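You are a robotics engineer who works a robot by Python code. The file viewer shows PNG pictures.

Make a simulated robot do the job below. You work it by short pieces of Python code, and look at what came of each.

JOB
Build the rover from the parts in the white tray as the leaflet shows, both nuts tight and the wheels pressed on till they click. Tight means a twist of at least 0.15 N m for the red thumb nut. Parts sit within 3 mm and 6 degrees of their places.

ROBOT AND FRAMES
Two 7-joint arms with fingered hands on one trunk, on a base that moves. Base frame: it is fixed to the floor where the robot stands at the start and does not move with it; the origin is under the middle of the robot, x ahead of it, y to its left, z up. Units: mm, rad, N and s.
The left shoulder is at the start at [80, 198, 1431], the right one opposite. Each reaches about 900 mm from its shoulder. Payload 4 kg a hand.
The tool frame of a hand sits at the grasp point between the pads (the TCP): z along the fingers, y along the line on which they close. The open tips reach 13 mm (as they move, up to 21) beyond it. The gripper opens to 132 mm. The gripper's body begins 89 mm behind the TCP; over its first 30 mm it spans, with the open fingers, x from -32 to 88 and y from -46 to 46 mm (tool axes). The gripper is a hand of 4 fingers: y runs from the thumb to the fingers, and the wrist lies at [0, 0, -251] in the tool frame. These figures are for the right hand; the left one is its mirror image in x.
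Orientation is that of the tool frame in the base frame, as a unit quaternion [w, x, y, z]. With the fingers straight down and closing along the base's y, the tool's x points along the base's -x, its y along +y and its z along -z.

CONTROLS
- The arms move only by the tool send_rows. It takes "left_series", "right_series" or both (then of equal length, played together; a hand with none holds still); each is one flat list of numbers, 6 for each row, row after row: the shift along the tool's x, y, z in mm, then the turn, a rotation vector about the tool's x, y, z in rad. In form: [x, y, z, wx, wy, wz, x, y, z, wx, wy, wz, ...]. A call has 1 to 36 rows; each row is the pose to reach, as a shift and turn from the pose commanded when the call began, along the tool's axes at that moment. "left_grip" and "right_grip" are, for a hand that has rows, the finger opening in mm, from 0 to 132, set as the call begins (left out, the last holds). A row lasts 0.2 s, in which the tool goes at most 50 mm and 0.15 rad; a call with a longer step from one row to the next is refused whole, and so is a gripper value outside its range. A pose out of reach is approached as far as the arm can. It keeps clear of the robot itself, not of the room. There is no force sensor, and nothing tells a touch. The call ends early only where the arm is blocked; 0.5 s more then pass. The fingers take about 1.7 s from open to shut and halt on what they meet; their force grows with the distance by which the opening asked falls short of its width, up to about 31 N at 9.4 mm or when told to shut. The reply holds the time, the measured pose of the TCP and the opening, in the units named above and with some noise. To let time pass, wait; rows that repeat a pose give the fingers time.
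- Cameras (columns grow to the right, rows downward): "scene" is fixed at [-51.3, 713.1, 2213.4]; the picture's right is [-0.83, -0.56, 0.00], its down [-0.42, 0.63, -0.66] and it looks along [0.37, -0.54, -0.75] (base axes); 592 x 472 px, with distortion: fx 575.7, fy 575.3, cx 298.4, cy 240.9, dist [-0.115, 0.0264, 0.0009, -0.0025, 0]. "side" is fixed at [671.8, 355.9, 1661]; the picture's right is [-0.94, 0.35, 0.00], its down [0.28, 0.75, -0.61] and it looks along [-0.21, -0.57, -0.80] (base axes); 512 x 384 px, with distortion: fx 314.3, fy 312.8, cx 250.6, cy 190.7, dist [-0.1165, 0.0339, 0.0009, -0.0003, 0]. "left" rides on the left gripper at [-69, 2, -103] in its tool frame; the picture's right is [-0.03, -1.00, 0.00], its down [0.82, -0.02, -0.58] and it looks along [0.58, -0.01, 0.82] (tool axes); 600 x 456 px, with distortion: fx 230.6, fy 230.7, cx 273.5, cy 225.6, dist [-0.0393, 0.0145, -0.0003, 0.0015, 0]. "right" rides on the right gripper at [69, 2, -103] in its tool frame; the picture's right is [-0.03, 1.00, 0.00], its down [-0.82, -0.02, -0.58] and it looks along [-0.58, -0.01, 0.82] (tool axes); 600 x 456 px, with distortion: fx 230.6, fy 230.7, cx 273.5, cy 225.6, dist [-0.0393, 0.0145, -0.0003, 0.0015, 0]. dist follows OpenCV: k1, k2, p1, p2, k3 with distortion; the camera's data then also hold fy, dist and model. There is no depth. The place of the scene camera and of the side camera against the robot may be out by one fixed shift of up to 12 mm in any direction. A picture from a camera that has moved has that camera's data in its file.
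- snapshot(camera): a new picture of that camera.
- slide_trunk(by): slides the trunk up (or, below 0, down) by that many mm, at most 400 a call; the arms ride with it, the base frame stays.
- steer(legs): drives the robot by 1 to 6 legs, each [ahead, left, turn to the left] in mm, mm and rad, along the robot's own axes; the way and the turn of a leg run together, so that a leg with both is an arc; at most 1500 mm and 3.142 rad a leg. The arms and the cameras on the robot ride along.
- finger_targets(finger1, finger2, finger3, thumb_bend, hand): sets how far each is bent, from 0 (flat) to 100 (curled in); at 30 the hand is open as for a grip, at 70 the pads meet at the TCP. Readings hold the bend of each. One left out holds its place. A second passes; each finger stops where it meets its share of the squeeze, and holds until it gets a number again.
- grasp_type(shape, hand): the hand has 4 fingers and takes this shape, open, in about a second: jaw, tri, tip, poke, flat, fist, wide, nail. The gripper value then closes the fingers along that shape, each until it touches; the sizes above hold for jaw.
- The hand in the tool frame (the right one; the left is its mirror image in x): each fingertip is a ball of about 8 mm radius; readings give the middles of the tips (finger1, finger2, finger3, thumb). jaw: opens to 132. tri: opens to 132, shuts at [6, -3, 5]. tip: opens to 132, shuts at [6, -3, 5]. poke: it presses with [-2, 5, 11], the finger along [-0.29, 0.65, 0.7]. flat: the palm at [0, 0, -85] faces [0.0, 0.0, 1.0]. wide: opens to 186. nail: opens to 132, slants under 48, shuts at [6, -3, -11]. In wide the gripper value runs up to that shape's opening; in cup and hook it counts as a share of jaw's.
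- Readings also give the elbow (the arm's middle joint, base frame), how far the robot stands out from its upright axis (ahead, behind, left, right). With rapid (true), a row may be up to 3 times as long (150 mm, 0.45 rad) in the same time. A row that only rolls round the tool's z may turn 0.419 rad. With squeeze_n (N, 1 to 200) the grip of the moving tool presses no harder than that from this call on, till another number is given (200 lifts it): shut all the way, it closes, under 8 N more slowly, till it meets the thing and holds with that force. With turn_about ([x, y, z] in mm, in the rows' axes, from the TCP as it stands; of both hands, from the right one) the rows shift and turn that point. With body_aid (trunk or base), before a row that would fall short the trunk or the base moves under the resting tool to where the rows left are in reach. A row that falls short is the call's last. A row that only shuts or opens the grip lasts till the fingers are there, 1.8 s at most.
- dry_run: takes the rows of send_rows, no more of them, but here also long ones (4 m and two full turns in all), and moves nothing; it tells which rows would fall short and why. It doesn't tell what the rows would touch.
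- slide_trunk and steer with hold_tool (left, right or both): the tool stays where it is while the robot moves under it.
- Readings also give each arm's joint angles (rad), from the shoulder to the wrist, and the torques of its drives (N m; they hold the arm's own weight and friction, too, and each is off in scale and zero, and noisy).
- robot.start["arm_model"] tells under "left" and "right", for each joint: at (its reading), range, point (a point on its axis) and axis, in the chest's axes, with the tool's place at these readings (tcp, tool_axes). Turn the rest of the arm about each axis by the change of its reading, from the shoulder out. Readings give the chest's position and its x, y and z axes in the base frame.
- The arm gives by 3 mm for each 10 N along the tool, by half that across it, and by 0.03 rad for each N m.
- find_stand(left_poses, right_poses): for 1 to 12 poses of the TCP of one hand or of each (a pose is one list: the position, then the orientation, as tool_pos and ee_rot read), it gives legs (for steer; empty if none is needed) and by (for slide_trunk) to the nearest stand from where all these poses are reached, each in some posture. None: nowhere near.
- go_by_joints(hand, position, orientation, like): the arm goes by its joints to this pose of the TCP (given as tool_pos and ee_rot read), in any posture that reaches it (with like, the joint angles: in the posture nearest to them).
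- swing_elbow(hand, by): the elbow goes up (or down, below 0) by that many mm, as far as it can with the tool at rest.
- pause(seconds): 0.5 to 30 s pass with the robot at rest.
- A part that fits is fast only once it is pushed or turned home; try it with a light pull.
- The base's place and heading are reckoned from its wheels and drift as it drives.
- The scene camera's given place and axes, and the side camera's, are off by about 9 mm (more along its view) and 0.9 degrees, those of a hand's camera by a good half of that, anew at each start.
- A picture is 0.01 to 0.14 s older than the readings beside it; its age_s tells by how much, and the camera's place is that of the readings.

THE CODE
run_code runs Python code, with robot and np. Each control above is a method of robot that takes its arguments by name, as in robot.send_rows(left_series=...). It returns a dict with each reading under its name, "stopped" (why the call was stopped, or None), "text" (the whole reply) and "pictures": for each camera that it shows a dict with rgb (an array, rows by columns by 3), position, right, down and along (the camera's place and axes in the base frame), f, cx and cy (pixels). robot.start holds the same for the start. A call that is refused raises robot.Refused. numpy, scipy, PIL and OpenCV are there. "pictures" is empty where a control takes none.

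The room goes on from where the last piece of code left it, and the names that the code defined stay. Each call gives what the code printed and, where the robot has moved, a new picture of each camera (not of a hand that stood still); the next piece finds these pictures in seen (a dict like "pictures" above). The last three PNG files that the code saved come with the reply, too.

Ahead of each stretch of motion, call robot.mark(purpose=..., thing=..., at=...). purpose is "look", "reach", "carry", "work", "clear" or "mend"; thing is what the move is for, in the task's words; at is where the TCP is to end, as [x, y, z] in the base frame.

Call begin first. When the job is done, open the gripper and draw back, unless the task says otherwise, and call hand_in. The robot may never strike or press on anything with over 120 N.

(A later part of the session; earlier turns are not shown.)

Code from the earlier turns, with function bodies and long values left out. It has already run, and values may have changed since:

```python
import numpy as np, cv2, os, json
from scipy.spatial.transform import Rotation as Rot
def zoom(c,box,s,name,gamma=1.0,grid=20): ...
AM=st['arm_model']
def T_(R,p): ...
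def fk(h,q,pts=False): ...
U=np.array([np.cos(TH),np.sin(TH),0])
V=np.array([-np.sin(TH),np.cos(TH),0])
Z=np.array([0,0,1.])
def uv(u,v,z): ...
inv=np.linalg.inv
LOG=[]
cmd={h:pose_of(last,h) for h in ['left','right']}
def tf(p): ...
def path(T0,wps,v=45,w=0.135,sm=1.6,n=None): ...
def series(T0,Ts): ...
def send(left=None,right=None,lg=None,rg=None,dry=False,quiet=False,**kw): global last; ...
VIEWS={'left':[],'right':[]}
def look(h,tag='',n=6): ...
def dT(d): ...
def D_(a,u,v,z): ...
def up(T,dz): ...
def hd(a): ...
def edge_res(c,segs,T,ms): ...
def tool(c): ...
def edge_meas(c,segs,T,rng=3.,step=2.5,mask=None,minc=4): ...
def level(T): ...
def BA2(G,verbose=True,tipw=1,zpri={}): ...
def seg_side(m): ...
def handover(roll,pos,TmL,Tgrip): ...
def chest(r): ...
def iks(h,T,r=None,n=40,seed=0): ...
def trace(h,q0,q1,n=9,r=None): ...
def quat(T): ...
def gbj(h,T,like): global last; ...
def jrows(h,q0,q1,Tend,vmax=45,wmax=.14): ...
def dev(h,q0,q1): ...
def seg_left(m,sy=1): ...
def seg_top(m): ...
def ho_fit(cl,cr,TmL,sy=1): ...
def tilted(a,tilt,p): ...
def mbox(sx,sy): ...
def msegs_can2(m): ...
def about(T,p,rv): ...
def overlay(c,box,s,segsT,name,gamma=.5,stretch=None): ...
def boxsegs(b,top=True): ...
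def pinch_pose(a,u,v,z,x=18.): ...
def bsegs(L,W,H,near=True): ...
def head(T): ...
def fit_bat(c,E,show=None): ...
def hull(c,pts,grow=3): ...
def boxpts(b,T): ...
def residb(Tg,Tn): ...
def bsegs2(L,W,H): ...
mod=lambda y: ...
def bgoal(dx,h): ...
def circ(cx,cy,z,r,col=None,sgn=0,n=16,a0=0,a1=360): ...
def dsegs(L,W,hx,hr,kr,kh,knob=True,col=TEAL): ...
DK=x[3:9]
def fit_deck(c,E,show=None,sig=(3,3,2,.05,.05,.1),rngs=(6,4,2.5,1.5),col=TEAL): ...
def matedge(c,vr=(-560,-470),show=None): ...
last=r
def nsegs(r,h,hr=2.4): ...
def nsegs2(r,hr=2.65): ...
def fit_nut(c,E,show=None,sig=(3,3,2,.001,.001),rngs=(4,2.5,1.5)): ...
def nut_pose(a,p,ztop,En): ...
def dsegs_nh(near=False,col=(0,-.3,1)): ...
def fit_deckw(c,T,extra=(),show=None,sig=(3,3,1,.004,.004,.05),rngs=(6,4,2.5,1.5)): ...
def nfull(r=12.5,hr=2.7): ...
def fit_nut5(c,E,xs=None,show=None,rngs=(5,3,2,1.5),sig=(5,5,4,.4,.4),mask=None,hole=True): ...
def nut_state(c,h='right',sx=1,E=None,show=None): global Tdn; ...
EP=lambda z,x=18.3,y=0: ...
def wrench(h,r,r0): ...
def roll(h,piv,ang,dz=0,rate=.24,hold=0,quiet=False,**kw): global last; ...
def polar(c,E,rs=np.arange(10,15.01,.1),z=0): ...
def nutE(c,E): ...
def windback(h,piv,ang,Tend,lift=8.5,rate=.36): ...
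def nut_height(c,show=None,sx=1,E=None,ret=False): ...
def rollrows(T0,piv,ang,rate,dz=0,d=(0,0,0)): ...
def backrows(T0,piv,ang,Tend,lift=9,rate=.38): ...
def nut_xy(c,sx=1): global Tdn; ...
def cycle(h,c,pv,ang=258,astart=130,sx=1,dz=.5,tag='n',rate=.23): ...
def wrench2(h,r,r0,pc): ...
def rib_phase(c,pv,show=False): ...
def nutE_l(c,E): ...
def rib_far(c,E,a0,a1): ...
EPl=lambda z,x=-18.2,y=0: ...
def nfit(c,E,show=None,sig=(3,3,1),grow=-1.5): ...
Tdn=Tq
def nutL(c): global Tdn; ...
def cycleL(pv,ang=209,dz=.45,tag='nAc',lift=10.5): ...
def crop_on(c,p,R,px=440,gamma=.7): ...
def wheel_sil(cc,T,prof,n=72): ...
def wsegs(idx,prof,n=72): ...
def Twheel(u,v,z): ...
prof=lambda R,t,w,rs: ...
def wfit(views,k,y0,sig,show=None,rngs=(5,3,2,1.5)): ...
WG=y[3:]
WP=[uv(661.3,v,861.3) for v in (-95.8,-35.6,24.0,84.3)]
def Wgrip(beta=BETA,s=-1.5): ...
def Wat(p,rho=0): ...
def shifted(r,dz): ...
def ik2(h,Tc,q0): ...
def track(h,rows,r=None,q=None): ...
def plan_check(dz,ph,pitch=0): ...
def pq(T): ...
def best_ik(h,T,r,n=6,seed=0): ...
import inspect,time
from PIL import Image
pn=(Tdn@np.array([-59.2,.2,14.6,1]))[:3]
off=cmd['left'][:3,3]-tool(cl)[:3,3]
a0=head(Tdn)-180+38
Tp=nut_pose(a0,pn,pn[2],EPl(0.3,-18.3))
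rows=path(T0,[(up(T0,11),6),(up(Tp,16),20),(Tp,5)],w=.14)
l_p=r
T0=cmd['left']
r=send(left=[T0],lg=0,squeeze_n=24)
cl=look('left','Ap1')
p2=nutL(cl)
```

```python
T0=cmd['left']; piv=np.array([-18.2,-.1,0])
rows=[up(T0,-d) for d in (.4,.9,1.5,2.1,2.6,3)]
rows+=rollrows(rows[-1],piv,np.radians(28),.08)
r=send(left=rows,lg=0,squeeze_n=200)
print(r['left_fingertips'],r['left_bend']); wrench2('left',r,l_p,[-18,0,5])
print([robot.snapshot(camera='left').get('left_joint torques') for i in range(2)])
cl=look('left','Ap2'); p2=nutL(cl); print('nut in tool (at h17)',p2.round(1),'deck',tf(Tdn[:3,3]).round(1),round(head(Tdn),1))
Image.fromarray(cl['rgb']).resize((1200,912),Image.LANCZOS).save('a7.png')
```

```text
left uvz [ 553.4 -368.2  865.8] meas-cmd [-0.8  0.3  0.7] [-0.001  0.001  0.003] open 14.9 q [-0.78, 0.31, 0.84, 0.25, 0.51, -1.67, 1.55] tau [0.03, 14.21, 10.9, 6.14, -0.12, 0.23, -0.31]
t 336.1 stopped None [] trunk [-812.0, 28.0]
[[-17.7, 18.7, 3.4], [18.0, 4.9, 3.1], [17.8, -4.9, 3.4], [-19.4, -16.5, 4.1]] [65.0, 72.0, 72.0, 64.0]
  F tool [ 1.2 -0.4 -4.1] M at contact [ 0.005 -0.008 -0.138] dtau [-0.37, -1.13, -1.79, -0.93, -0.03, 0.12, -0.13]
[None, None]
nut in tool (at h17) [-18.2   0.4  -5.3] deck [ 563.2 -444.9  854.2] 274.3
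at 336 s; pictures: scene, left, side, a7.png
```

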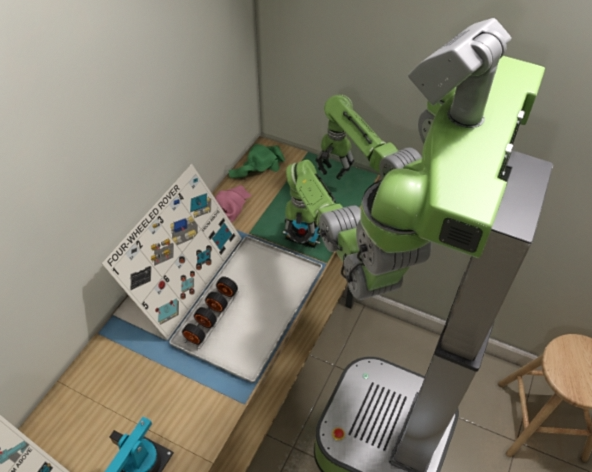

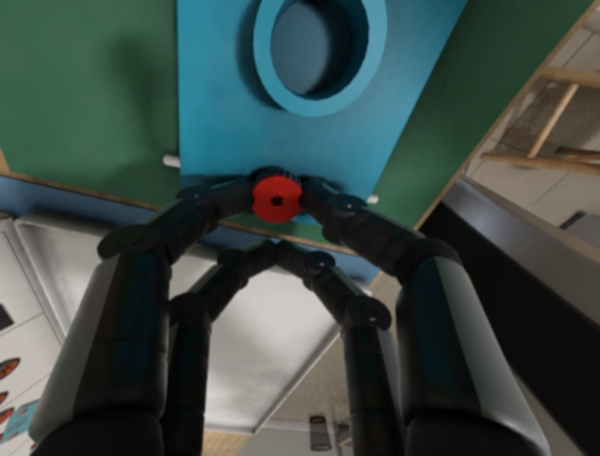

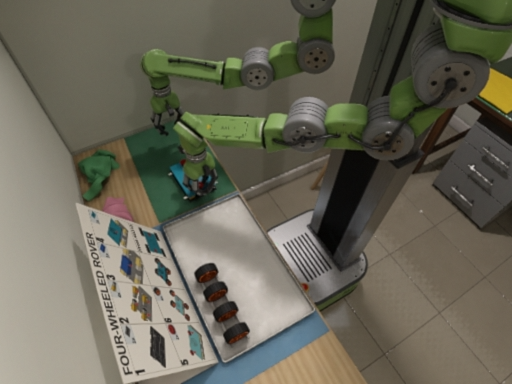

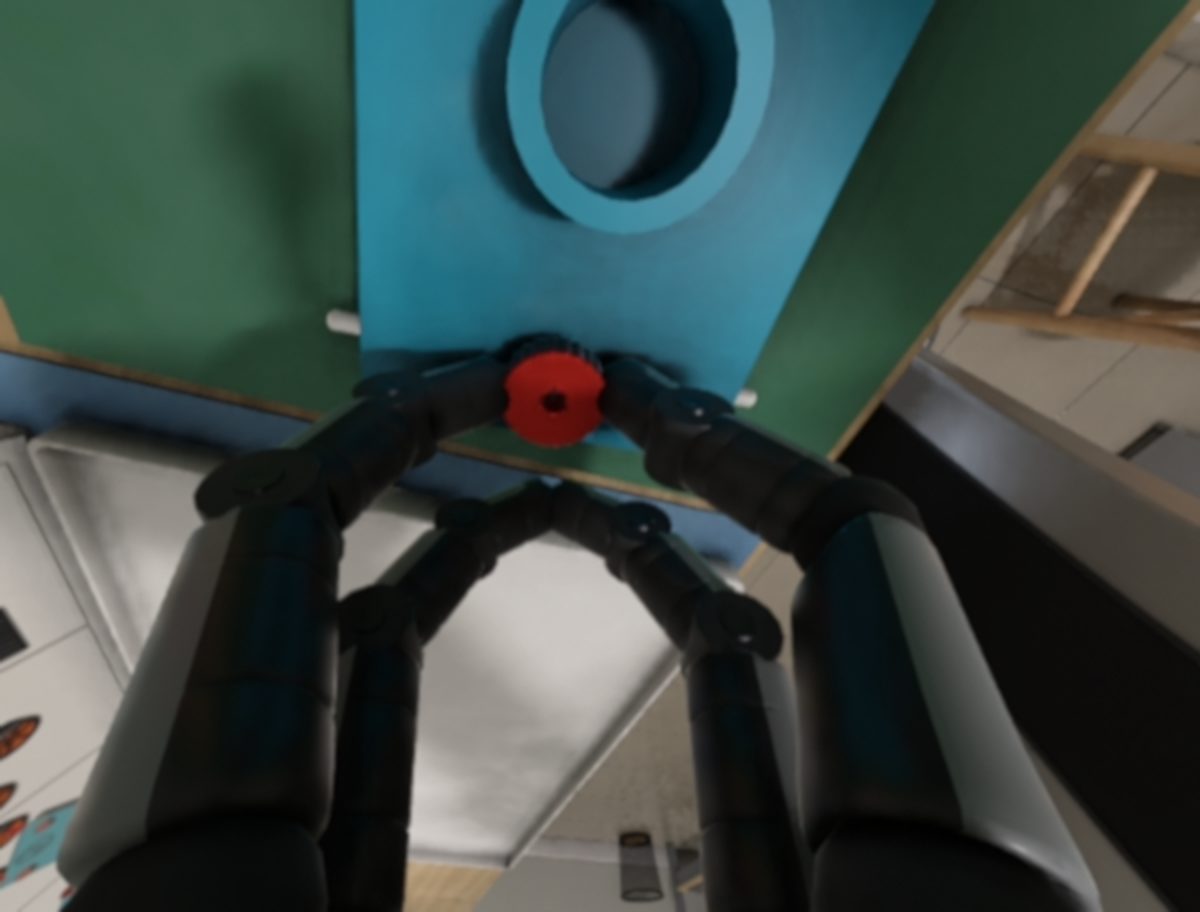

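```python
T0=cmd['left']; piv=np.array([p2[0],p2[1]*.5,0])
rows=rollrows(T0,piv,np.radians(28),.08,dz=.8)
r=send(left=rows)
print(r['left_fingertips'],r['left_bend']); wrench2('left',r,l_p,[-18,0,5])
cl=look('left','Ap3'); p2=nutL(cl); print('nut in tool (at h17)',p2.round(1),'deck',tf(Tdn[:3,3]).round(1),round(head(Tdn),1))
Image.fromarray(cl['rgb']).resize((1200,912),Image.LANCZOS).save('a7.png')
```

```text
left uvz [ 563.6 -367.7  865.6] meas-cmd [0.5 0.6 1.3] [-0.004  0.002  0.01 ] open 15.0 q [-0.77, 0.35, 0.77, 0.29, 0.52, -1.68, 1.06] tau [-0.57, 15.19, 10.56, 5.78, -0.05, 0.4, -0.36]
t 338.1 stopped None [] trunk [-812.0, 28.0]
[[-17.7, 18.7, 3.4], [18.0, 4.9, 3.1], [17.8, -4.9, 3.4], [-19.2, -17.3, 4.0]] [65.0, 72.0, 72.0, 64.0]
  F tool [ 1.8 -1.1 -4.9] M at contact [-0.002 -0.027 -0.203] dtau [-0.97, -0.15, -2.13, -1.29, 0.04, 0.29, -0.18]
nut in tool (at h17) [-18.3  -0.1  -5.5] deck [ 563.4 -445.2  854.2] 274.3
at 338 s; pictures: scene, left, side, a7.png
```

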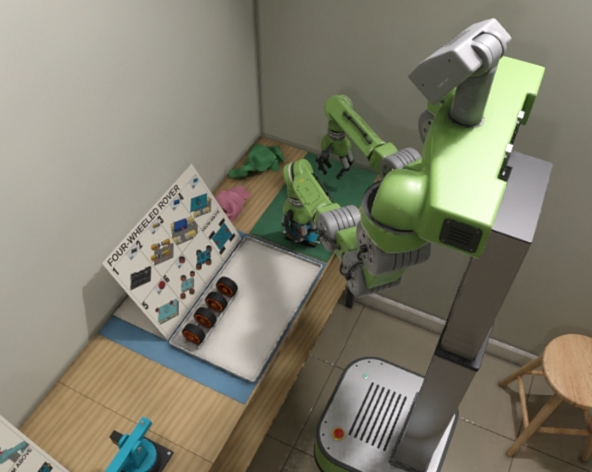

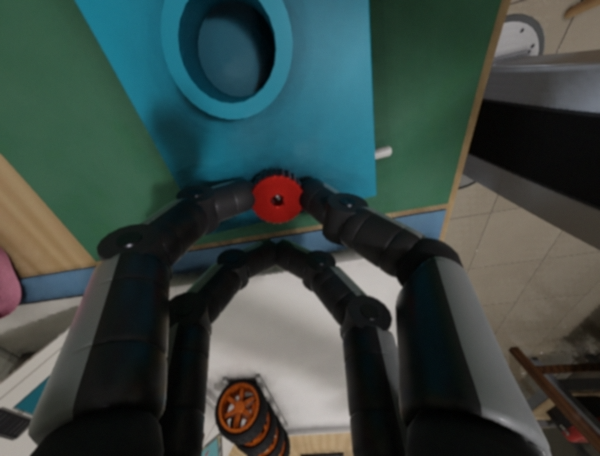

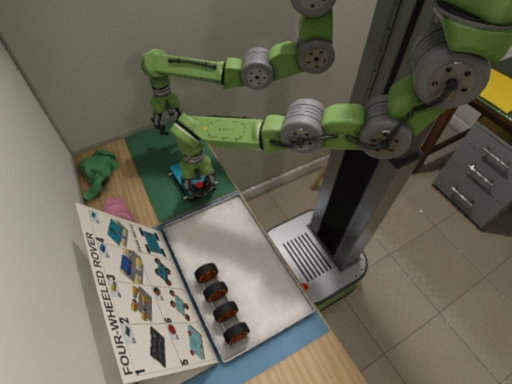

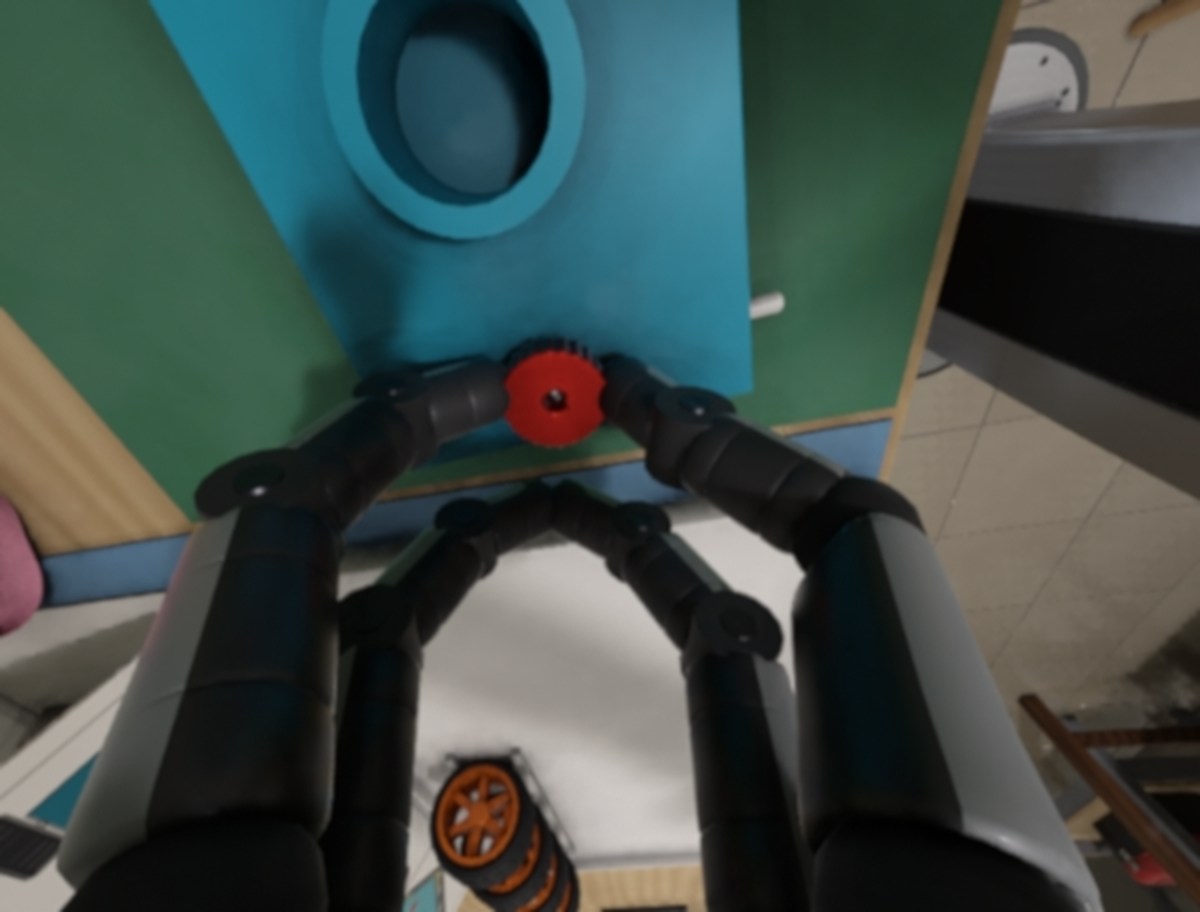

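```python
T0=cmd['left']; piv=np.array([p2[0],p2[1]*.5,0])
rows=rollrows(T0,piv,np.radians(22),.08,dz=.5)
r=send(left=rows)
print(r['left_fingertips'],r['left_bend']); wrench2('left',r,l_p,[-18,0,5])
cl=look('left','Ap4'); p2=nutL(cl); print('nut in tool (at h17)',p2.round(1),'deck',tf(Tdn[:3,3]).round(1),round(head(Tdn),1))
ims=[zoom(c,(235,150,320,235),6,None,gamma=.6) for c in VIEWS['left'][-4:]]
Image.fromarray(np.hstack(ims)).save('a7.png')
```

```text
left uvz [ 568.1 -372.1  864.9] meas-cmd [-1.3 -0.9  1.1] [-0.003  0.001  0.002] open 14.6 q [-0.77, 0.39, 0.68, 0.35, 0.52, -1.7, 0.67] tau [1.92, 14.25, 10.31, 5.48, -1.03, -0.5, -0.3]
t 340.1 stopped None [] trunk [-812.0, 28.0]
[[-18.2, 17.1, 4.0], [18.0, 4.9, 3.1], [17.8, -4.9, 3.4], [-17.5, -14.7, 4.6]] [65.0, 72.0, 72.0, 64.0]
  F tool [-3.4  0.2 -3.4] M at contact [-0.011 -0.009 -0.118] dtau [1.52, -1.09, -2.38, -1.59, -0.94, -0.61, -0.12]
nut in tool (at h17) [-13.4   0.2  -6.2] deck [ 564.9 -442.5  853.9] 273.3
at 340 s; pictures: scene, left, side
```

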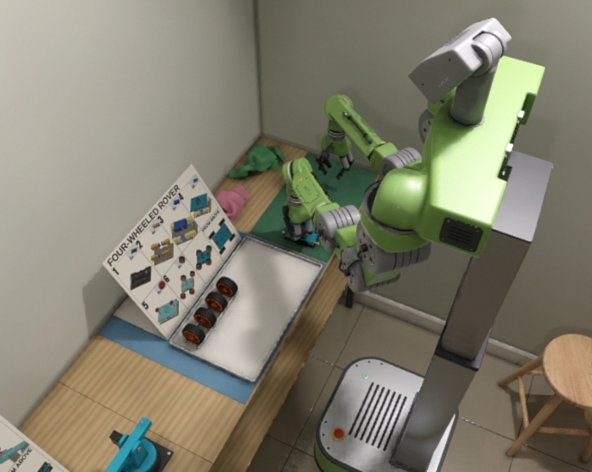

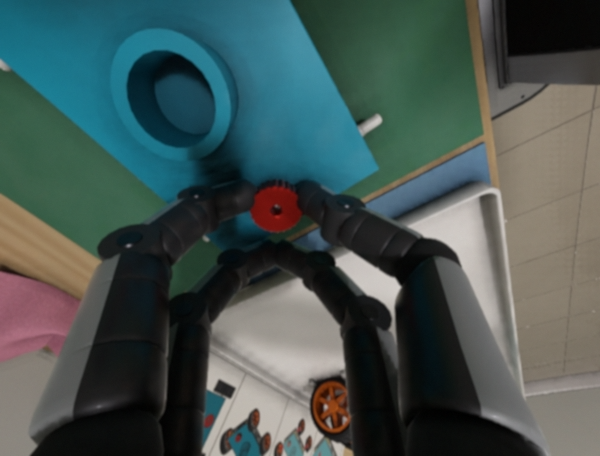

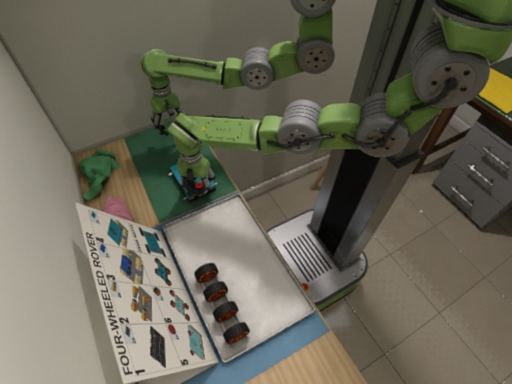

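```python
for i,L in enumerate(LOG[-45:]):
    r_=L['r']; q=r_['left_joint angles']
    print(len(LOG)-45+i,r_['time'],'q7',round(q[6],2),'tau7',r_['left_joint torques'][6],'tau6',r_['left_joint torques'][5],'open',r_['left_opening'],'z',r_['left_tool_pos'][2], 'R tau7',r_['right_joint torques'][6])
ims=[zoom(c,(240,155,315,235),4.5,None,gamma=.6) for c in VIEWS['left'][-4:]]
Image.fromarray(np.hstack(ims)).save('ribs.png')
```

```text
78 215.3 q7 0.46 tau7 -0.14 tau6 -0.09 open 77.7 z 916.1 R tau7 0.03
79 219.2 q7 0.46 tau7 -0.04 tau6 0.01 open 77.7 z 916.1 R tau7 -0.03
80 223.9 q7 0.46 tau7 -0.15 tau6 0.02 open 77.7 z 916.2 R tau7 -0.01
81 228.0 q7 0.46 tau7 -0.14 tau6 -0.04 open 77.7 z 916.0 R tau7 -0.06
82 229.7 q7 0.46 tau7 -0.1 tau6 -0.04 open 77.7 z 916.4 R tau7 -0.08
83 231.4 q7 0.46 tau7 -0.07 tau6 -0.04 open 77.7 z 916.2 R tau7 -0.01
84 232.7 q7 0.46 tau7 -0.08 tau6 -0.07 open 77.7 z 916.6 R tau7 -0.04
85 234.4 q7 0.46 tau7 -0.14 tau6 0.07 open 77.7 z 916.8 R tau7 0.1
86 236.1 q7 0.46 tau7 -0.13 tau6 0.01 open 77.7 z 916.8 R tau7 0.12
87 237.1 q7 0.47 tau7 -0.25 tau6 0.12 open 77.7 z 916.4 R tau7 0.01
88 239.2 q7 0.46 tau7 -0.16 tau6 -0.01 open 77.7 z 915.9 R tau7 0.0
89 241.3 q7 0.46 tau7 -0.07 tau6 -0.07 open 77.7 z 916.6 R tau7 0.07
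90 242.4 q7 0.47 tau7 -0.16 tau6 0.14 open 77.7 z 915.3 R tau7 -0.07
91 244.0 q7 0.46 tau7 -0.18 tau6 -0.06 open 77.7 z 915.0 R tau7 -0.04
92 245.2 q7 0.46 tau7 -0.11 tau6 0.01 open 77.7 z 914.9 R tau7 -0.08
93 246.3 q7 0.46 tau7 -0.18 tau6 -0.06 open 77.7 z 914.8 R tau7 -0.08
94 248.2 q7 0.46 tau7 -0.14 tau6 0.09 open 77.7 z 914.8 R tau7 0.09
95 249.8 q7 0.46 tau7 -0.08 tau6 0.02 open 77.7 z 915.4 R tau7 0.03
96 252.6 q7 0.46 tau7 -0.15 tau6 -0.02 open 77.7 z 915.6 R tau7 0.18
97 254.1 q7 0.46 tau7 -0.1 tau6 -0.02 open 77.7 z 915.6 R tau7 0.23
98 256.6 q7 0.46 tau7 -0.12 tau6 0.02 open 77.7 z 915.3 R tau7 -0.01
99 258.9 q7 0.32 tau7 -0.09 tau6 0.1 open 5.9 z 862.7 R tau7 0.01
100 260.1 q7 0.3 tau7 -0.1 tau6 -0.03 open 3.2 z 857.7 R tau7 -0.03
101 262.5 q7 0.32 tau7 -0.13 tau6 0.73 open 3.2 z 854.1 R tau7 -0.01
102 263.9 q7 0.33 tau7 -0.12 tau6 0.0 open 2.5 z 857.3 R tau7 -0.05
103 266.4 q7 0.29 tau7 -0.19 tau6 0.03 open 30.8 z 844.8 R tau7 -0.03
104 268.2 q7 0.29 tau7 -0.13 tau6 -0.01 open 15.4 z 842.8 R tau7 -0.04
105 273.1 q7 2.76 tau7 -0.15 tau6 -0.02 open 13.2 z 883.2 R tau7 -0.01
106 275.0 q7 2.73 tau7 -0.16 tau6 0.07 open 13.2 z 871.0 R tau7 -0.04
107 277.3 q7 2.75 tau7 -0.1 tau6 0.09 open 32.4 z 884.7 R tau7 -0.04
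108 278.7 q7 2.87 tau7 -0.2 tau6 0.06 open 6.7 z 888.0 R tau7 -0.03
109 280.2 q7 2.86 tau7 -0.16 tau6 0.35 open 4.1 z 881.8 R tau7 0.0
110 287.3 q7 2.84 tau7 -0.1 tau6 -0.04 open 5.4 z 881.0 R tau7 0.01
111 293.9 q7 2.8 tau7 -0.18 tau6 0.55 open 4.5 z 881.5 R tau7 -0.08
112 300.8 q7 2.76 tau7 -0.11 tau6 0.37 open 4.4 z 881.0 R tau7 -0.04
113 307.6 q7 2.75 tau7 -0.11 tau6 0.33 open 4.2 z 880.5 R tau7 -0.03
114 314.5 q7 2.76 tau7 -0.12 tau6 0.42 open 4.3 z 880.3 R tau7 -0.01
115 321.3 q7 2.75 tau7 -0.1 tau6 0.43 open 4.3 z 880.5 R tau7 -0.03
116 328.4 q7 2.75 tau7 -0.19 tau6 0.58 open 3.9 z 880.2 R tau7 0.01
117 329.6 q7 2.76 tau7 -0.11 tau6 0.03 open 3.5 z 882.4 R tau7 -0.05
118 331.8 q7 2.04 tau7 -0.18 tau6 0.11 open 32.3 z 869.0 R tau7 -0.06
119 332.9 q7 2.04 tau7 -0.19 tau6 -0.01 open 16.2 z 869.0 R tau7 -0.04
120 336.1 q7 1.55 tau7 -0.31 tau6 0.23 open 14.9 z 865.8 R tau7 -0.01
121 338.1 q7 1.06 tau7 -0.36 tau6 0.4 open 15.0 z 865.6 R tau7 -0.04
122 340.1 q7 0.67 tau7 -0.3 tau6 -0.5 open 14.6 z 864.9 R tau7 -0.04
at 340 s; pictures: ribs.png
```

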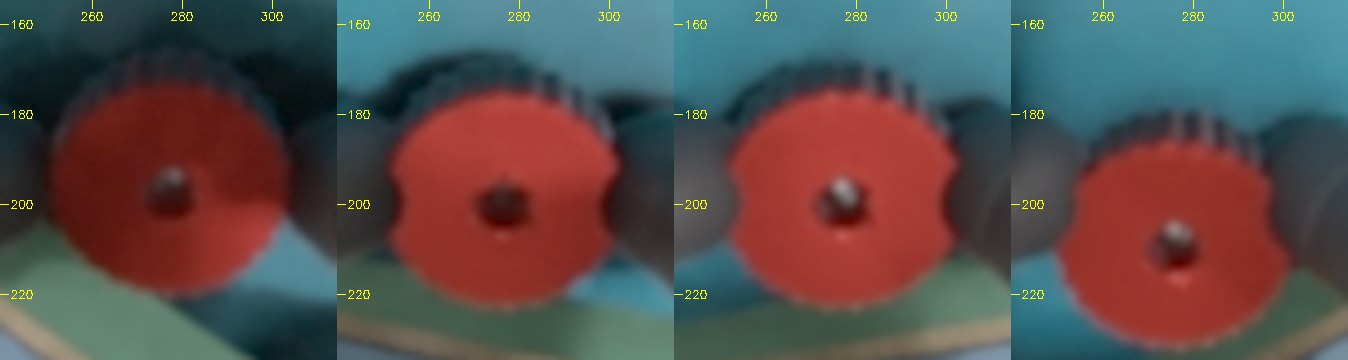

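```python
for h in ('right',):
    for k,v in AM[h].items(): print(k,np.round(v,3).tolist() if not isinstance(v,str) else v)
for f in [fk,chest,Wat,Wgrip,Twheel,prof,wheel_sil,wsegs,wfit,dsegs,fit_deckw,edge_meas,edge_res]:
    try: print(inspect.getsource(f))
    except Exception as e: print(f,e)
print(WP,WG,DK)
```

```text
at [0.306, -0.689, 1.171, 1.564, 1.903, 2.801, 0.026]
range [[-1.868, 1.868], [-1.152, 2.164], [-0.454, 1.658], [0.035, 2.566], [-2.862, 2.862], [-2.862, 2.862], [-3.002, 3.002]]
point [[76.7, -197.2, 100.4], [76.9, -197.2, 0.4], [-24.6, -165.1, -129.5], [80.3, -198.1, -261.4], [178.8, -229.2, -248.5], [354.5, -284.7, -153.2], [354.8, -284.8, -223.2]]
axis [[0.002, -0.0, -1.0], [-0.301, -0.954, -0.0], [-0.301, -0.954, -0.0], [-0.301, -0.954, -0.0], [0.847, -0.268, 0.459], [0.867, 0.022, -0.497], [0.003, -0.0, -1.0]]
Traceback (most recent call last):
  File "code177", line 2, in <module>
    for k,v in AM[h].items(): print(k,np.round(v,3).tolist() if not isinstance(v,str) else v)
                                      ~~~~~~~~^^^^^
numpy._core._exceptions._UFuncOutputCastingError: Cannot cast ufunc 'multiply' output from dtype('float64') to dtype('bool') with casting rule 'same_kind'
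at 340 s; pictures: none, as the robot has not moved
```

```python
for k,v in list(AM['right'].items())[4:]: print(k,v)
print([tf(p).round(1) for p in WP],WG,DK)
```

```text
slides [False, False, False, False, False, False, False]
tcp [355.4, -284.8, -404.6]
tool_axes [[-1.0, -0.0001, -0.0033], [-0.0001, 1.0, -0.0002], [0.0033, -0.0002, -1.0]]
[array([661.3, -95.8, 861.3]), array([661.3, -35.6, 861.3]), array([661.3,  24. , 861.3]), array([661.3,  84.3, 861.3])] [32.66752851  8.63930475 24.35368858 30.94634308 26.50712127] [155.53656035 100.0027517   59.81498534   2.95583786  14.64930044
  23.41471778]
at 340 s; pictures: none, as the robot has not moved
```

```python
AMN={}
for h in ('left','right'):
    m=AM[h]; ax=np.array(m['axis'],float); ax/=np.linalg.norm(ax,axis=1,keepdims=True)
    K=np.array([[[0,-a[2],a[1]],[a[2],0,-a[0]],[-a[1],a[0],0]] for a in ax])
    AMN[h]=dict(ax=ax,pt=np.array(m['point'],float),K=K,K2=K@K,at=np.array(m['at']),rg=np.array(m['range']),Tt=T_(Rot.from_matrix(np.array(m['tool_axes']).T).as_matrix(),m['tcp']))
def ffk(h,q):
    m=AMN[h]; d=q-m['at']; Rs=np.eye(3)+np.sin(d)[:,None,None]*m['K']+(1-np.cos(d))[:,None,None]*m['K2']
    R=np.eye(3); t=np.zeros(3); P=np.empty((7,3)); A=np.empty((7,3))
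    for i in range(7):
        p=m['pt'][i]; P[i]=R@p+t; A[i]=R@m['ax'][i]; R=R@Rs[i]; t=P[i]-R@p
    Rt=R@m['Tt'][:3,:3]; pt=R@m['Tt'][:3,3]+t
    return Rt,pt,P,A
def fik(h,Tc,q0,it=40,cen=.25):
    m=AMN[h]; rg=m['rg']; mid=rg.mean(1); hs=(rg[:,1]-rg[:,0])/2; q=np.clip(q0,rg[:,0]+.005,rg[:,1]-.005).astype(float)
    for k in range(it):
        R,p,P,A=ffk(h,q); E=Tc[:3,:3]@R.T; w=np.array([E[2,1]-E[1,2],E[0,2]-E[2,0],E[1,0]-E[0,1]])/2; s=np.linalg.norm(w); an=np.arctan2(s,(np.trace(E)-1)/2); w=w*(an/s if s>1e-9 else 1)
        e=np.r_[(Tc[:3,3]-p)/300,w]; J=np.vstack([np.cross(A,p-P).T/300,A.T])
        Jp=J.T@np.linalg.inv(J@J.T+1e-4*np.eye(6)); x=(q-mid)/hs
        g=-cen*x**5/hs if k<it-4 else np.zeros(7)
        dq=Jp@e+(np.eye(7)-Jp@J)@g; n=np.abs(dq).max()
        if n>.4: dq*=.4/n
        q=np.clip(q+dq,rg[:,0]+.005,rg[:,1]-.005)
        if n<2e-4: break
    R,p,P,A=ffk(h,q); err=np.hypot(np.linalg.norm(Tc[:3,3]-p),300*np.arccos(np.clip((np.trace(Tc[:3,:3]@R.T)-1)/2,-1,1)))
    return q,err,np.minimum(q-rg[:,0],rg[:,1]-q).min(),P
Ch0=chest(last)
def CH(dz): return up(Ch0,dz)
q=np.array(last['right_joint angles'])
t0=time.time()
for dz in (-100,-150,-200,-250,-300,-350,-400):
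    out=[]
    for k in (0,3):
        qq=np.array([0,0,.8,1.,2,-2,0.]); best=None
        for s in range(6):
            rs=np.random.RandomState(s); q0=np.array([rs.uniform(-.6,.6),rs.uniform(-.3,.6),rs.uniform(.1,1.2),rs.uniform(.4,1.6),rs.uniform(.5,2.6),-2,rs.uniform(-2,2)])
            a=fik('right',inv(CH(dz))@Wat(WP[k])@Wgrip(),q0,80)
            sc=a[1]-a[2]+(100 if a[0][5]>0 else 0)
            if best is None or sc<best[0]: best=(sc,a)
        a=best[1]; P=a[3]@CH(dz)[:3,:3].T+CH(dz)[:3,3]
        print(dz,k,'err',round(a[1],1),'marg',round(a[2],2),a[0].round(2).tolist(),[tf(p).round(0).tolist() for p in P[1:]])
print(time.time()-t0)
for k in (0,3):
    d=robot.dry_run(right_series=series(cmd['right'],[up(cmd['right'],30),Wat(WP[k]-V*100+Z*60)@Wgrip(),Wat(WP[k])@Wgrip()])); print(d['text'])
```

```text
-100 0 err 0.0 marg 0.68 [-0.11, 0.38, 0.23, 0.71, 1.89, -1.69, 0.29] [[188.0, -401.0, 1301.0], [251.0, -394.0, 1146.0], [376.0, -379.0, 1029.0], [462.0, -369.0, 970.0], [661.0, -347.0, 919.0], [661.0, -278.0, 903.0]]
-100 3 err 4.3 marg 0.26 [-0.46, 0.92, -0.19, 0.34, 1.93, -1.24, -0.1] [[188.0, -401.0, 1301.0], [309.0, -342.0, 1200.0], [433.0, -280.0, 1100.0], [495.0, -249.0, 1021.0], [658.0, -168.0, 922.0], [658.0, -100.0, 906.0]]
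-150 0 err 0.0 marg 0.78 [-0.11, 0.25, 0.42, 0.82, 1.88, -1.73, 0.48] [[188.0, -401.0, 1251.0], [230.0, -396.0, 1089.0], [362.0, -381.0, 980.0], [456.0, -370.0, 936.0], [661.0, -347.0, 919.0], [661.0, -278.0, 903.0]]
-150 3 err 0.0 marg 0.56 [-0.46, 0.62, 0.11, 0.66, 1.77, -1.28, 0.26] [[188.0, -401.0, 1251.0], [275.0, -358.0, 1114.0], [399.0, -297.0, 1012.0], [479.0, -257.0, 958.0], [661.0, -167.0, 919.0], [661.0, -98.0, 903.0]]
-200 0 err 0.0 marg 0.84 [-0.11, 0.17, 0.58, 0.87, 1.89, -1.78, 0.63] [[188.0, -401.0, 1201.0], [216.0, -398.0, 1036.0], [357.0, -381.0, 938.0], [456.0, -370.0, 907.0], [661.0, -347.0, 919.0], [661.0, -278.0, 903.0]]
-200 3 err 0.0 marg 0.72 [-0.46, 0.5, 0.26, 0.79, 1.69, -1.32, 0.47] [[188.0, -401.0, 1201.0], [261.0, -365.0, 1054.0], [388.0, -302.0, 958.0], [475.0, -259.0, 921.0], [661.0, -167.0, 919.0], [661.0, -98.0, 903.0]]
-250 0 err 0.0 marg 0.88 [-0.11, 0.12, 0.72, 0.91, 1.89, -1.82, 0.77] [[188.0, -401.0, 1151.0], [209.0, -399.0, 985.0], [357.0, -381.0, 899.0], [459.0, -370.0, 882.0], [661.0, -347.0, 919.0], [661.0, -278.0, 903.0]]
-250 3 err 0.0 marg 0.82 [-0.46, 0.43, 0.42, 0.85, 1.65, -1.37, 0.64] [[188.0, -401.0, 1151.0], [252.0, -370.0, 999.0], [386.0, -303.0, 915.0], [477.0, -258.0, 892.0], [661.0, -167.0, 919.0], [661.0, -98.0, 903.0]]
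-300 0 err 0.0 marg 0.94 [-0.11, 0.24, 0.5, 1.21, 1.92, -1.88, 1.0] [[188.0, -401.0, 1101.0], [228.0, -396.0, 938.0], [367.0, -380.0, 839.0], [470.0, -368.0, 842.0], [661.0, -347.0, 919.0], [661.0, -278.0, 903.0]]
-300 3 err 0.0 marg 0.85 [-0.46, 0.4, 0.54, 0.88, 1.62, -1.42, 0.78] [[188.0, -401.0, 1101.0], [248.0, -372.0, 947.0], [388.0, -302.0, 878.0], [481.0, -256.0, 867.0], [661.0, -167.0, 919.0], [661.0, -98.0, 903.0]]
-350 0 err 0.0 marg 0.92 [-0.11, 0.25, 0.59, 1.23, 1.94, -1.93, 1.14] [[188.0, -401.0, 1051.0], [230.0, -396.0, 889.0], [378.0, -379.0, 804.0], [481.0, -367.0, 819.0], [661.0, -347.0, 919.0], [661.0, -278.0, 903.0]]
-350 3 err 0.0 marg 0.88 [-0.46, 0.49, 0.43, 1.07, 1.59, -1.5, 0.97] [[188.0, -401.0, 1051.0], [259.0, -366.0, 903.0], [398.0, -297.0, 829.0], [491.0, -251.0, 836.0], [661.0, -167.0, 919.0], [661.0, -98.0, 903.0]]
-400 0 err 0.0 marg 0.9 [-0.11, 0.28, 0.67, 1.22, 1.96, -1.97, 1.26] [[188.0, -401.0, 1001.0], [235.0, -396.0, 840.0], [393.0, -377.0, 773.0], [493.0, -366.0, 800.0], [661.0, -347.0, 919.0], [661.0, -278.0, 903.0]]
-400 3 err 0.0 marg 0.97 [-0.46, 0.51, 0.51, 1.06, 1.59, -1.55, 1.09] [[188.0, -401.0, 1001.0], [262.0, -364.0, 855.0], [408.0, -292.0, 799.0], [500.0, -246.0, 816.0], [661.0, -167.0, 919.0], [661.0, -98.0, 903.0]]
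1.8178038597106934
right hand would fall short: row 2, 3 (row 2: the arm would meet the other arm; short by 5.0 mm and 0.017 rad; the last pose is in reach with the trunk moved by -300.0 mm; with body_aid the robot looks for a place from which the rows are in reach)
right fingertips at the last pose, as now bent (base frame): [[692.0, 4.0, 879.0], [693.0, -3.0, 844.0], [643.0, -11.0, 844.0], [642.0, -3.0, 879.0]]
right hand would fall short: row 2, 3 (row 2: the arm would meet the other arm; short by 423.0 mm and 0.908 rad; the last pose is in reach with the trunk moved by -300.0 mm; with body_aid the robot looks for a place from which the rows are in reach)
right fingertips at the last pose, as now bent (base frame): [[666.0, 182.0, 879.0], [667.0, 175.0, 844.0], [618.0, 167.0, 844.0], [617.0, 175.0, 879.0]]
at 340 s; pictures: scene, side
```

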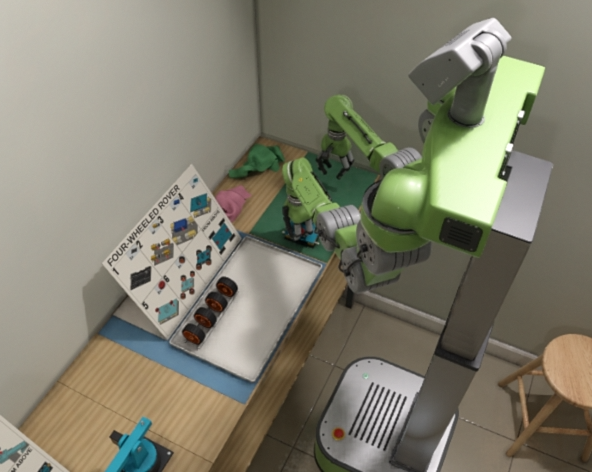

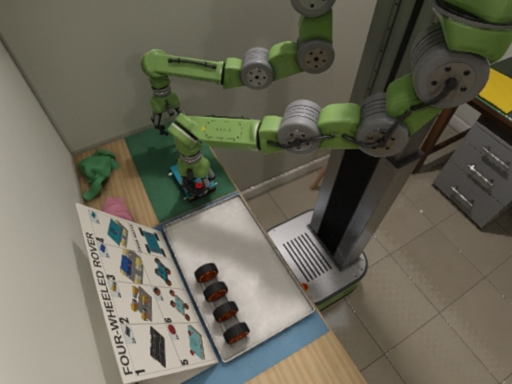

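```python
def rover_frame(p,phi,th,psi):
    # y points to the right hand; phi: press heading from +v toward +u; th: press tilt down; psi: pitch (>0: far end up)
    T=T_(np.c_[-U,-V,Z],uv(*p))
    T=about(T,T[:3,3],-V*np.radians(psi)); T=about(T,T[:3,3],-U*np.radians(th)); T=about(T,T[:3,3],-Z*np.radians(phi)); return T
HG=lambda flip:dT([0,0,-2.2,0,0,0])@T_(np.diag([-1.,1,-1]),[0,0,0])@dT([0,0,0,0,0,flip])   # tool in rover frame
def wheel_on(Tr,s,y,rho):  # s=+1: far shaft (rover x=-62.6)
    return Tr@T_(np.c_[[0,0,1],[-1,0,0],[0,-1,0]],[-62.6*s,y,-16.8])@dT([0,0,0,0,0,np.radians(rho)])
def segd(a,b,c,d):
    t=np.linspace(0,1,9); A=a+np.outer(t,b-a); B=c+np.outer(t,d-c); return np.sqrt(((A[:,None]-B[None])**2).sum(2).min())
def caps(h,q,Ch):
    R,p,P,A=ffk(h,q); X=lambda v:Ch[:3,:3]@v+Ch[:3,3]; sx=1 if h=='right' else -1
    return [(X(P[1]),X(P[2]),75),(X(P[2]),X(P[3]),75),(X(P[3]),X(P[4]),62),(X(P[4]),X(P[5]),50),(X(P[5]),X(p-R[:,2]*130),50),(X(p+R@[60*sx,0,-110]),X(p+R@[60*sx,0,-140]),32)]
def capd(A,B): return min(segd(a,b,c,d)-r-s for a,b,r in A for c,d,s in B)
def rovcaps(Tr): return [((Tr@[x,-50,-16,1])[:3],(Tr@[x,50,-16,1])[:3],38) for x in(-62.6,0,62.6)]+[((Tr@[0,y,10,1])[:3],(Tr@[0,y*.4,90,1])[:3],36) for y in(-50,50)]
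def evalH(x,dz=-140,show=False,rho=55):
    Tr=rover_frame(x[:3],*x[3:6]); Ch=CH(dz); Ci=inv(Ch); ms=[]; 
    q=np.array([-.1,.2,.8,.8,.8,-2,0.]); QL=[]
    for f in (0,-np.pi/2,-np.pi):
        q,e,m,P=fik('left',Ci@Tr@HG(f),q,30); ms.append(m-e*.02); QL.append(q)
    QR=[]
    for s in (1,-1):
        q=np.array([-.1,.25,.42,.82,1.88,-1.9,.48-s*.9])
        for y in (58,150):
            q,e,m,P=fik('right',Ci@wheel_on(Tr,s,y,-rho*s)@Wgrip(),q,30); ms.append(m-e*.02); QR.append(q)
    CL=caps('left',QL[0],Ch)+rovcaps(Tr); dp=min(capd(CL,c) for c in PICKC[dz]); da=min(capd(caps('left',QL[k],Ch),caps('right',q,Ch)) for q in QR[::2] for k in (0,2))
    low=min((Tr@[a,b,-16.8,1])[2] for a in(-62.6,62.6) for b in(-77,77))-33
    low=min(low,min(min(a[2],b[2])-r for q in QR for a,b,r in caps('right',q,Ch)[2:]))
    if show:
        print('x',np.round(x,0),'margins',np.round(ms,2),'pick gap',round(dp),'arm gap',round(da),'lowest',round(low))
        for q in QL: print('  L',q.round(2).tolist())
        for q in QR: print('  R',q.round(2).tolist())
    return min(ms),dp,da,low
PICKC={}
for dz in (-140,):
    q=np.array([-.1,.25,.42,.82,1.88,-1.73,.48]); PICKC[dz]=[]
    for p in [WP[0]-V*70,WP[0],WP[1]+Z*30,WP[2]+Z*30,WP[3]+Z*30,WP[3]]:
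        q,e,m,P=fik('right',inv(CH(dz))@Wat(p)@Wgrip(),q); PICKC[dz].append(caps('right',q,CH(dz))+[(p,p-V*100+Z*22,60)])
for x in [(520,-130,1040,0,20,20),(500,-80,1000,20,20,20),(600,-130,1090,0,20,40),(560,-150,1080,10,25,30),(480,-30,960,0,20,10),(520,-30,1000,0,30,10)]:
    evalH(np.array(x,float),show=True)
```

```text
x [ 520. -130. 1040.    0.   20.   20.] margins [ 0.08  0.09 -0.13  0.65  0.48  0.19 -5.51] pick gap -14 arm gap 103 lowest 934
  L [-0.18, -0.72, 1.5, 1.69, 1.52, -2.78, 0.08]
  L [-0.18, -0.72, 1.51, 1.69, 1.51, -2.78, 1.65]
  L [-0.18, -0.86, 1.65, 1.61, 1.33, -2.58, 3.0]
  R [0.04, -0.31, 1.01, 1.57, 1.84, -2.07, 0.02]
  R [0.28, -0.28, 1.15, 1.44, 2.19, -2.38, 0.18]
  R [0.05, -0.64, 1.33, 1.44, 2.32, -2.67, 2.23]
  R [0.32, -0.62, 1.65, 0.78, 2.86, -2.86, 3.0]
x [ 500.  -80. 1000.   20.   20.   20.] margins [0.01 0.01 0.08 0.51 0.38 0.4  0.27] pick gap 8 arm gap 103 lowest 905
  L [0.12, -0.84, 1.53, 1.61, 1.81, -2.85, -0.38]
  L [0.12, -0.84, 1.53, 1.61, 1.81, -2.85, 1.19]
  L [0.12, -0.88, 1.57, 1.59, 1.75, -2.79, 2.69]
  R [-0.23, -0.63, 0.81, 2.05, 1.16, -1.51, 0.01]
  R [0.15, -0.71, 0.85, 2.19, 1.59, -1.89, 0.06]
  R [-0.29, -0.75, 0.8, 2.12, 1.45, -1.84, 2.01]
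  R [0.14, -0.89, 0.88, 2.25, 1.97, -2.34, 2.16]
x [ 600. -130. 1090.    0.   20.   40.] margins [ 0.38  0.37  0.18  0.71  0.6   0.25 -3.95] pick gap 10 arm gap 103 lowest 970
  L [-0.23, -0.45, 1.27, 1.79, 1.0, -2.36, -0.26]
  L [-0.23, -0.46, 1.29, 1.78, 0.99, -2.34, 1.31]
  L [-0.23, -0.53, 1.37, 1.73, 0.94, -2.28, 2.83]
  R [0.03, 0.04, 0.95, 1.34, 1.87, -2.02, -0.28]
  R [0.23, 0.09, 1.06, 1.21, 2.14, -2.25, -0.17]
  R [0.05, -0.25, 1.3, 1.15, 2.22, -2.61, 1.88]
  R [0.27, -0.15, 1.62, 0.64, 2.86, -2.86, 2.59]
x [ 560. -150. 1080.   10.   25.   30.] margins [ 0.24  0.24  0.08  0.56  0.45  0.2  -4.83] pick gap 6 arm gap 103 lowest 953
  L [-0.12, -0.5, 1.4, 1.68, 1.53, -2.63, -0.11]
  L [-0.12, -0.51, 1.4, 1.67, 1.52, -2.62, 1.45]
  L [-0.12, -0.59, 1.5, 1.62, 1.44, -2.53, 2.93]
  R [0.05, -0.24, 1.09, 1.61, 1.73, -2.1, 0.07]
  R [0.3, -0.2, 1.21, 1.53, 2.11, -2.38, 0.25]
  R [0.06, -0.57, 1.38, 1.52, 2.2, -2.67, 2.27]
  R [0.35, -0.59, 1.65, 1.03, 2.86, -2.86, 3.0]
x [480. -30. 960.   0.  20.  10.] margins [0.01 0.01 0.09 0.73 0.69 0.56 0.32] pick gap 23 arm gap 103 lowest 875
  L [0.24, -0.93, 1.51, 1.62, 1.72, -2.86, -0.25]
  L [0.24, -0.93, 1.51, 1.62, 1.72, -2.85, 1.31]
  L [0.23, -0.97, 1.56, 1.59, 1.64, -2.78, 2.8]
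  R [-0.28, -0.42, 0.83, 1.66, 1.44, -1.66, -0.05]
  R [-0.0, -0.46, 0.91, 1.71, 1.75, -2.0, 0.07]
  R [-0.3, -0.59, 0.94, 1.68, 1.77, -2.09, 2.03]
  R [0.01, -0.75, 1.17, 1.64, 2.2, -2.54, 2.24]
x [ 520.  -30. 1000.    0.   30.   10.] margins [-0.65 -0.65 -0.67  0.63  0.49  0.4   0.06] pick gap 1 arm gap 98 lowest 905
  L [0.33, -0.8, 1.65, 1.27, 1.98, -2.86, -0.17]
  L [0.33, -0.8, 1.65, 1.27, 1.98, -2.86, 1.4]
  L [0.33, -0.81, 1.65, 1.27, 1.96, -2.86, 2.96]
  R [-0.32, -0.24, 1.03, 1.48, 1.4, -1.94, 0.22]
  R [-0.1, -0.28, 1.17, 1.48, 1.71, -2.24, 0.37]
  R [-0.34, -0.49, 1.26, 1.43, 1.82, -2.36, 2.36]
  R [-0.1, -0.63, 1.53, 1.35, 2.3, -2.8, 2.66]
at 340 s; pictures: none, as the robot has not moved
```

```python
from scipy.optimize import minimize
def leaf_gap(x):
    Tr=rover_frame(x[:3],*x[3:6]); g=1e9
    for a in(-62.6,62.6):
        for b in(-77,77,170):
            p=tf((Tr@[a,b,-16.8,1])[:3]); g=min(g,(735+(p[2]-823)*.534-p[0])*.88-(33 if abs(b)<100 else 80))
    return g
def obj(x,dz=-140):
    m,dp,da,low=evalH(x,dz); 
    return -min(m,.5)+max(0,45-dp)*.01+max(0,880-low)*.01+max(0,50-leaf_gap(x))*.01+np.linalg.norm(x[:3]-np.array([661,0,861]))*3e-4+(abs(x[3])+abs(x[4])+abs(x[5]))*1e-3
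rs=np.random.RandomState(1); t0=time.time(); res=[]
while time.time()-t0<40:
    x=np.array([rs.uniform(430,720),rs.uniform(-300,200),rs.uniform(920,1200),rs.uniform(-10,60),rs.uniform(-10,45),rs.uniform(-10,70)]); res.append((obj(x),x))
res.sort(key=lambda a:a[0]); print(len(res))
for o,x in res[:12]: print(round(o,3),x.round(0),np.round(evalH(x),2),round(leaf_gap(x)))
```

```text
439
-0.349 [ 5.690e+02  1.730e+02  1.075e+03 -4.000e+00  1.000e+00  5.800e+01] [5.4000e-01 6.9540e+01 1.0277e+02 9.2130e+02] 155
-0.337 [5.700e+02 1.020e+02 1.031e+03 1.000e+00 2.600e+01 5.000e+01] [5.1000e-01 4.3000e+01 1.0277e+02 9.1171e+02] 162
-0.277 [ 550.    6. 1073.   17.   -4.   47.] [4.2000e-01 6.3870e+01 1.0277e+02 8.8842e+02] 201
-0.25 [ 675.  164. 1105.   30.   12.   67.] [4.5000e-01 6.7120e+01 1.0277e+02 9.3534e+02] 94
-0.243 [ 687. -121. 1174.   34.   -9.   64.] [4.5000e-01 5.3040e+01 1.0277e+02 8.9432e+02] 117
-0.213 [ 705.  -53. 1190.   35.   17.   67.] [4.3000e-01 7.3650e+01 1.0277e+02 9.7282e+02] 105
-0.189 [ 593.   68. 1143.   21.    0.   56.] [3.6000e-01 8.7260e+01 1.0277e+02 9.0455e+02] 198
-0.188 [ 701.  129. 1124.   26.   29.   52.] [3.80000e-01 7.49200e+01 1.02770e+02 1.00147e+03] 63
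-0.184 [565. 103. 992.  17.   3.  45.] [5.0000e-01 2.5730e+01 1.0277e+02 8.8500e+02] 141
-0.18 [ 716.  -19. 1162.   19.   26.   64.] [3.80000e-01 4.90600e+01 1.02770e+02 1.02007e+03] 86
-0.18 [ 571.  128. 1169.    3.   22.   62.] [3.7000e-01 1.3248e+02 1.0277e+02 1.0091e+03] 237
-0.179 [6.590e+02 1.000e+00 1.194e+03 6.000e+00 1.600e+01 6.200e+01] [3.60000e-01 8.40000e+01 1.02770e+02 1.00674e+03] 174
at 340 s; pictures: none, as the robot has not moved
```

```python
np.set_printoptions(suppress=True)
def obj(x,dz=-140):
    m,dp,da,low=evalH(x,dz); 
    return -min(m,.4)+max(0,45-dp)*.01+max(0,880-low)*.01+max(0,50-leaf_gap(x))*.01+np.linalg.norm(x[:3]-np.array([661,0,861]))*4e-4+(abs(x[3])*1.5+abs(x[4])*1.5+abs(x[5])*3)*1e-3
for x0 in [(550,20,1050,10,5,45),(560,190,970,0,5,25),(600,-100,1100,15,10,45)]:
    sc=np.array([30,30,30,8,8,8.]); x0=np.array(x0,float)
    s=minimize(lambda y:obj(x0+y*sc),np.zeros(6),method='Nelder-Mead',options=dict(maxfev=170,initial_simplex=np.vstack([np.zeros(6),np.eye(6)])))
    print(round(s.fun,3)); evalH(x0+s.x*sc,show=True)
```

```text
-0.195
x [ 567.  122. 1025.    0.    0.   38.] margins [0.46 0.43 0.4  1.02 1.05 1.03 0.95] pick gap 45 arm gap 103 lowest 900
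  L [0.52, -0.57, 1.2, 1.82, 1.2, -2.35, -1.03]
  L [0.52, -0.59, 1.23, 1.8, 1.18, -2.32, 0.52]
  L [0.52, -0.61, 1.26, 1.79, 1.17, -2.3, 2.08]
  R [-0.51, 0.06, 0.57, 1.29, 1.56, -1.03, -0.9]
  R [-0.31, -0.08, 0.61, 1.43, 1.71, -1.26, -0.84]
  R [-0.54, -0.05, 0.63, 1.29, 1.6, -1.42, 1.14]
  R [-0.33, -0.21, 0.69, 1.42, 1.78, -1.68, 1.19]
-0.194
x [546. 218. 974.  -0.   0.  32.] margins [0.47 0.42 0.4  0.85 0.93 0.94 1.02] pick gap 45 arm gap 103 lowest 882
  L [0.78, -0.46, 1.19, 1.56, 1.28, -2.35, -1.28]
  L [0.78, -0.5, 1.24, 1.52, 1.25, -2.31, 0.26]
  L [0.78, -0.51, 1.26, 1.51, 1.24, -2.3, 1.82]
  R [-0.71, 0.24, 0.4, 1.08, 1.55, -0.77, -1.06]
  R [-0.54, 0.03, 0.48, 1.29, 1.6, -0.97, -0.95]
  R [-0.74, 0.14, 0.48, 1.07, 1.54, -1.14, 1.01]
  R [-0.57, -0.09, 0.57, 1.27, 1.64, -1.36, 1.09]
-0.183
x [ 550.   18. 1055.    0.   -1.   42.] margins [0.45 0.43 0.4  0.98 0.93 0.87 0.8 ] pick gap 46 arm gap 103 lowest 901
  L [0.11, -0.7, 1.19, 2.09, 0.94, -2.34, -0.78]
  L [0.11, -0.72, 1.21, 2.08, 0.93, -2.32, 0.78]
  L [0.11, -0.75, 1.24, 2.06, 0.91, -2.29, 2.32]
  R [-0.29, -0.17, 0.68, 1.52, 1.71, -1.27, -0.82]
  R [-0.05, -0.21, 0.67, 1.59, 1.93, -1.55, -0.75]
  R [-0.31, -0.28, 0.73, 1.52, 1.78, -1.69, 1.2]
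  R [-0.05, -0.36, 0.76, 1.57, 2.05, -2.01, 1.3]
at 340 s; pictures: none, as the robot has not moved
```

```python
Td=level(Tdn); print(tf(Td[:3,3]),head(Td))
Tg=D_(head(Td)-180,*tf(Td[:3,3]+Z*-2.2))
T0=cmd['left']
mid=up(T0,30); 
rows=path(T0,[(up(T0,27),12),(up(Tg,46),22),(up(Tg,12),16),(Tg,8)],w=.14)
print(len(rows),[tf(T[:3,3]).round(0).tolist() for T in rows]); track('left',rows)
robot.mark(purpose='clear',thing='left red thumb nut',at=up(T0,27)[:3,3].round(1).tolist())
r=send(left=[T0,T0,up(T0,4),up(T0,14),up(T0,24)],lg=36,quiet=True)
rows=path(cmd['left'],[(up(T0,31),12),(up(Tg,46),20),(up(Tg,12),16),(Tg,8)],w=.14)
robot.mark(purpose='reach',thing='rover (chassis with deck)',at=Tg[:3,3].round(1).tolist())
r=send(left=rows,lg=118)
cl=look('left','H0'); print(r['left_fingertips'])
Image.fromarray(cl['rgb']).resize((1200,912),Image.LANCZOS).save('h0.png')
```

```text
[ 564.86236956 -442.53319612  853.93026261] 273.327665741667
13 [[569.0, -371.0, 867.0], [569.0, -371.0, 877.0], [569.0, -373.0, 887.0], [569.0, -382.0, 892.0], [568.0, -396.0, 893.0], [567.0, -410.0, 895.0], [566.0, -424.0, 896.0], [565.0, -437.0, 896.0], [565.0, -442.0, 888.0], [565.0, -443.0, 873.0], [565.0, -443.0, 861.0], [565.0, -443.0, 854.0], [565.0, -443.0, 852.0]]
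left n 13 err 2.0 ('at', [565.0, -443.0, 852.0]) min [-0.86, 0.4, -0.21, 0.33, 0.41, -1.87, 0.69] max [-0.77, 1.09, 0.6, 0.56, 0.6, -1.43, 1.44]
left uvz [ 564.3 -442.7  852. ] meas-cmd [-0.5 -0.1  0.3] [-0.003  0.     0.   ] open 116.3 q [-0.86, 1.02, -0.09, 0.3, 0.42, -1.45, 1.34] tau [0.22, 19.76, 11.5, 6.37, -0.08, 0.03, -0.11]
t 345.1 stopped None [] trunk [-812.0, 28.0]
[[-17.3, 66.0, 6.0], [17.8, 66.3, 5.9], [17.9, -66.7, 4.8], [-18.3, -67.4, 4.8]]
at 345 s; pictures: scene, left, side, h0.png
```

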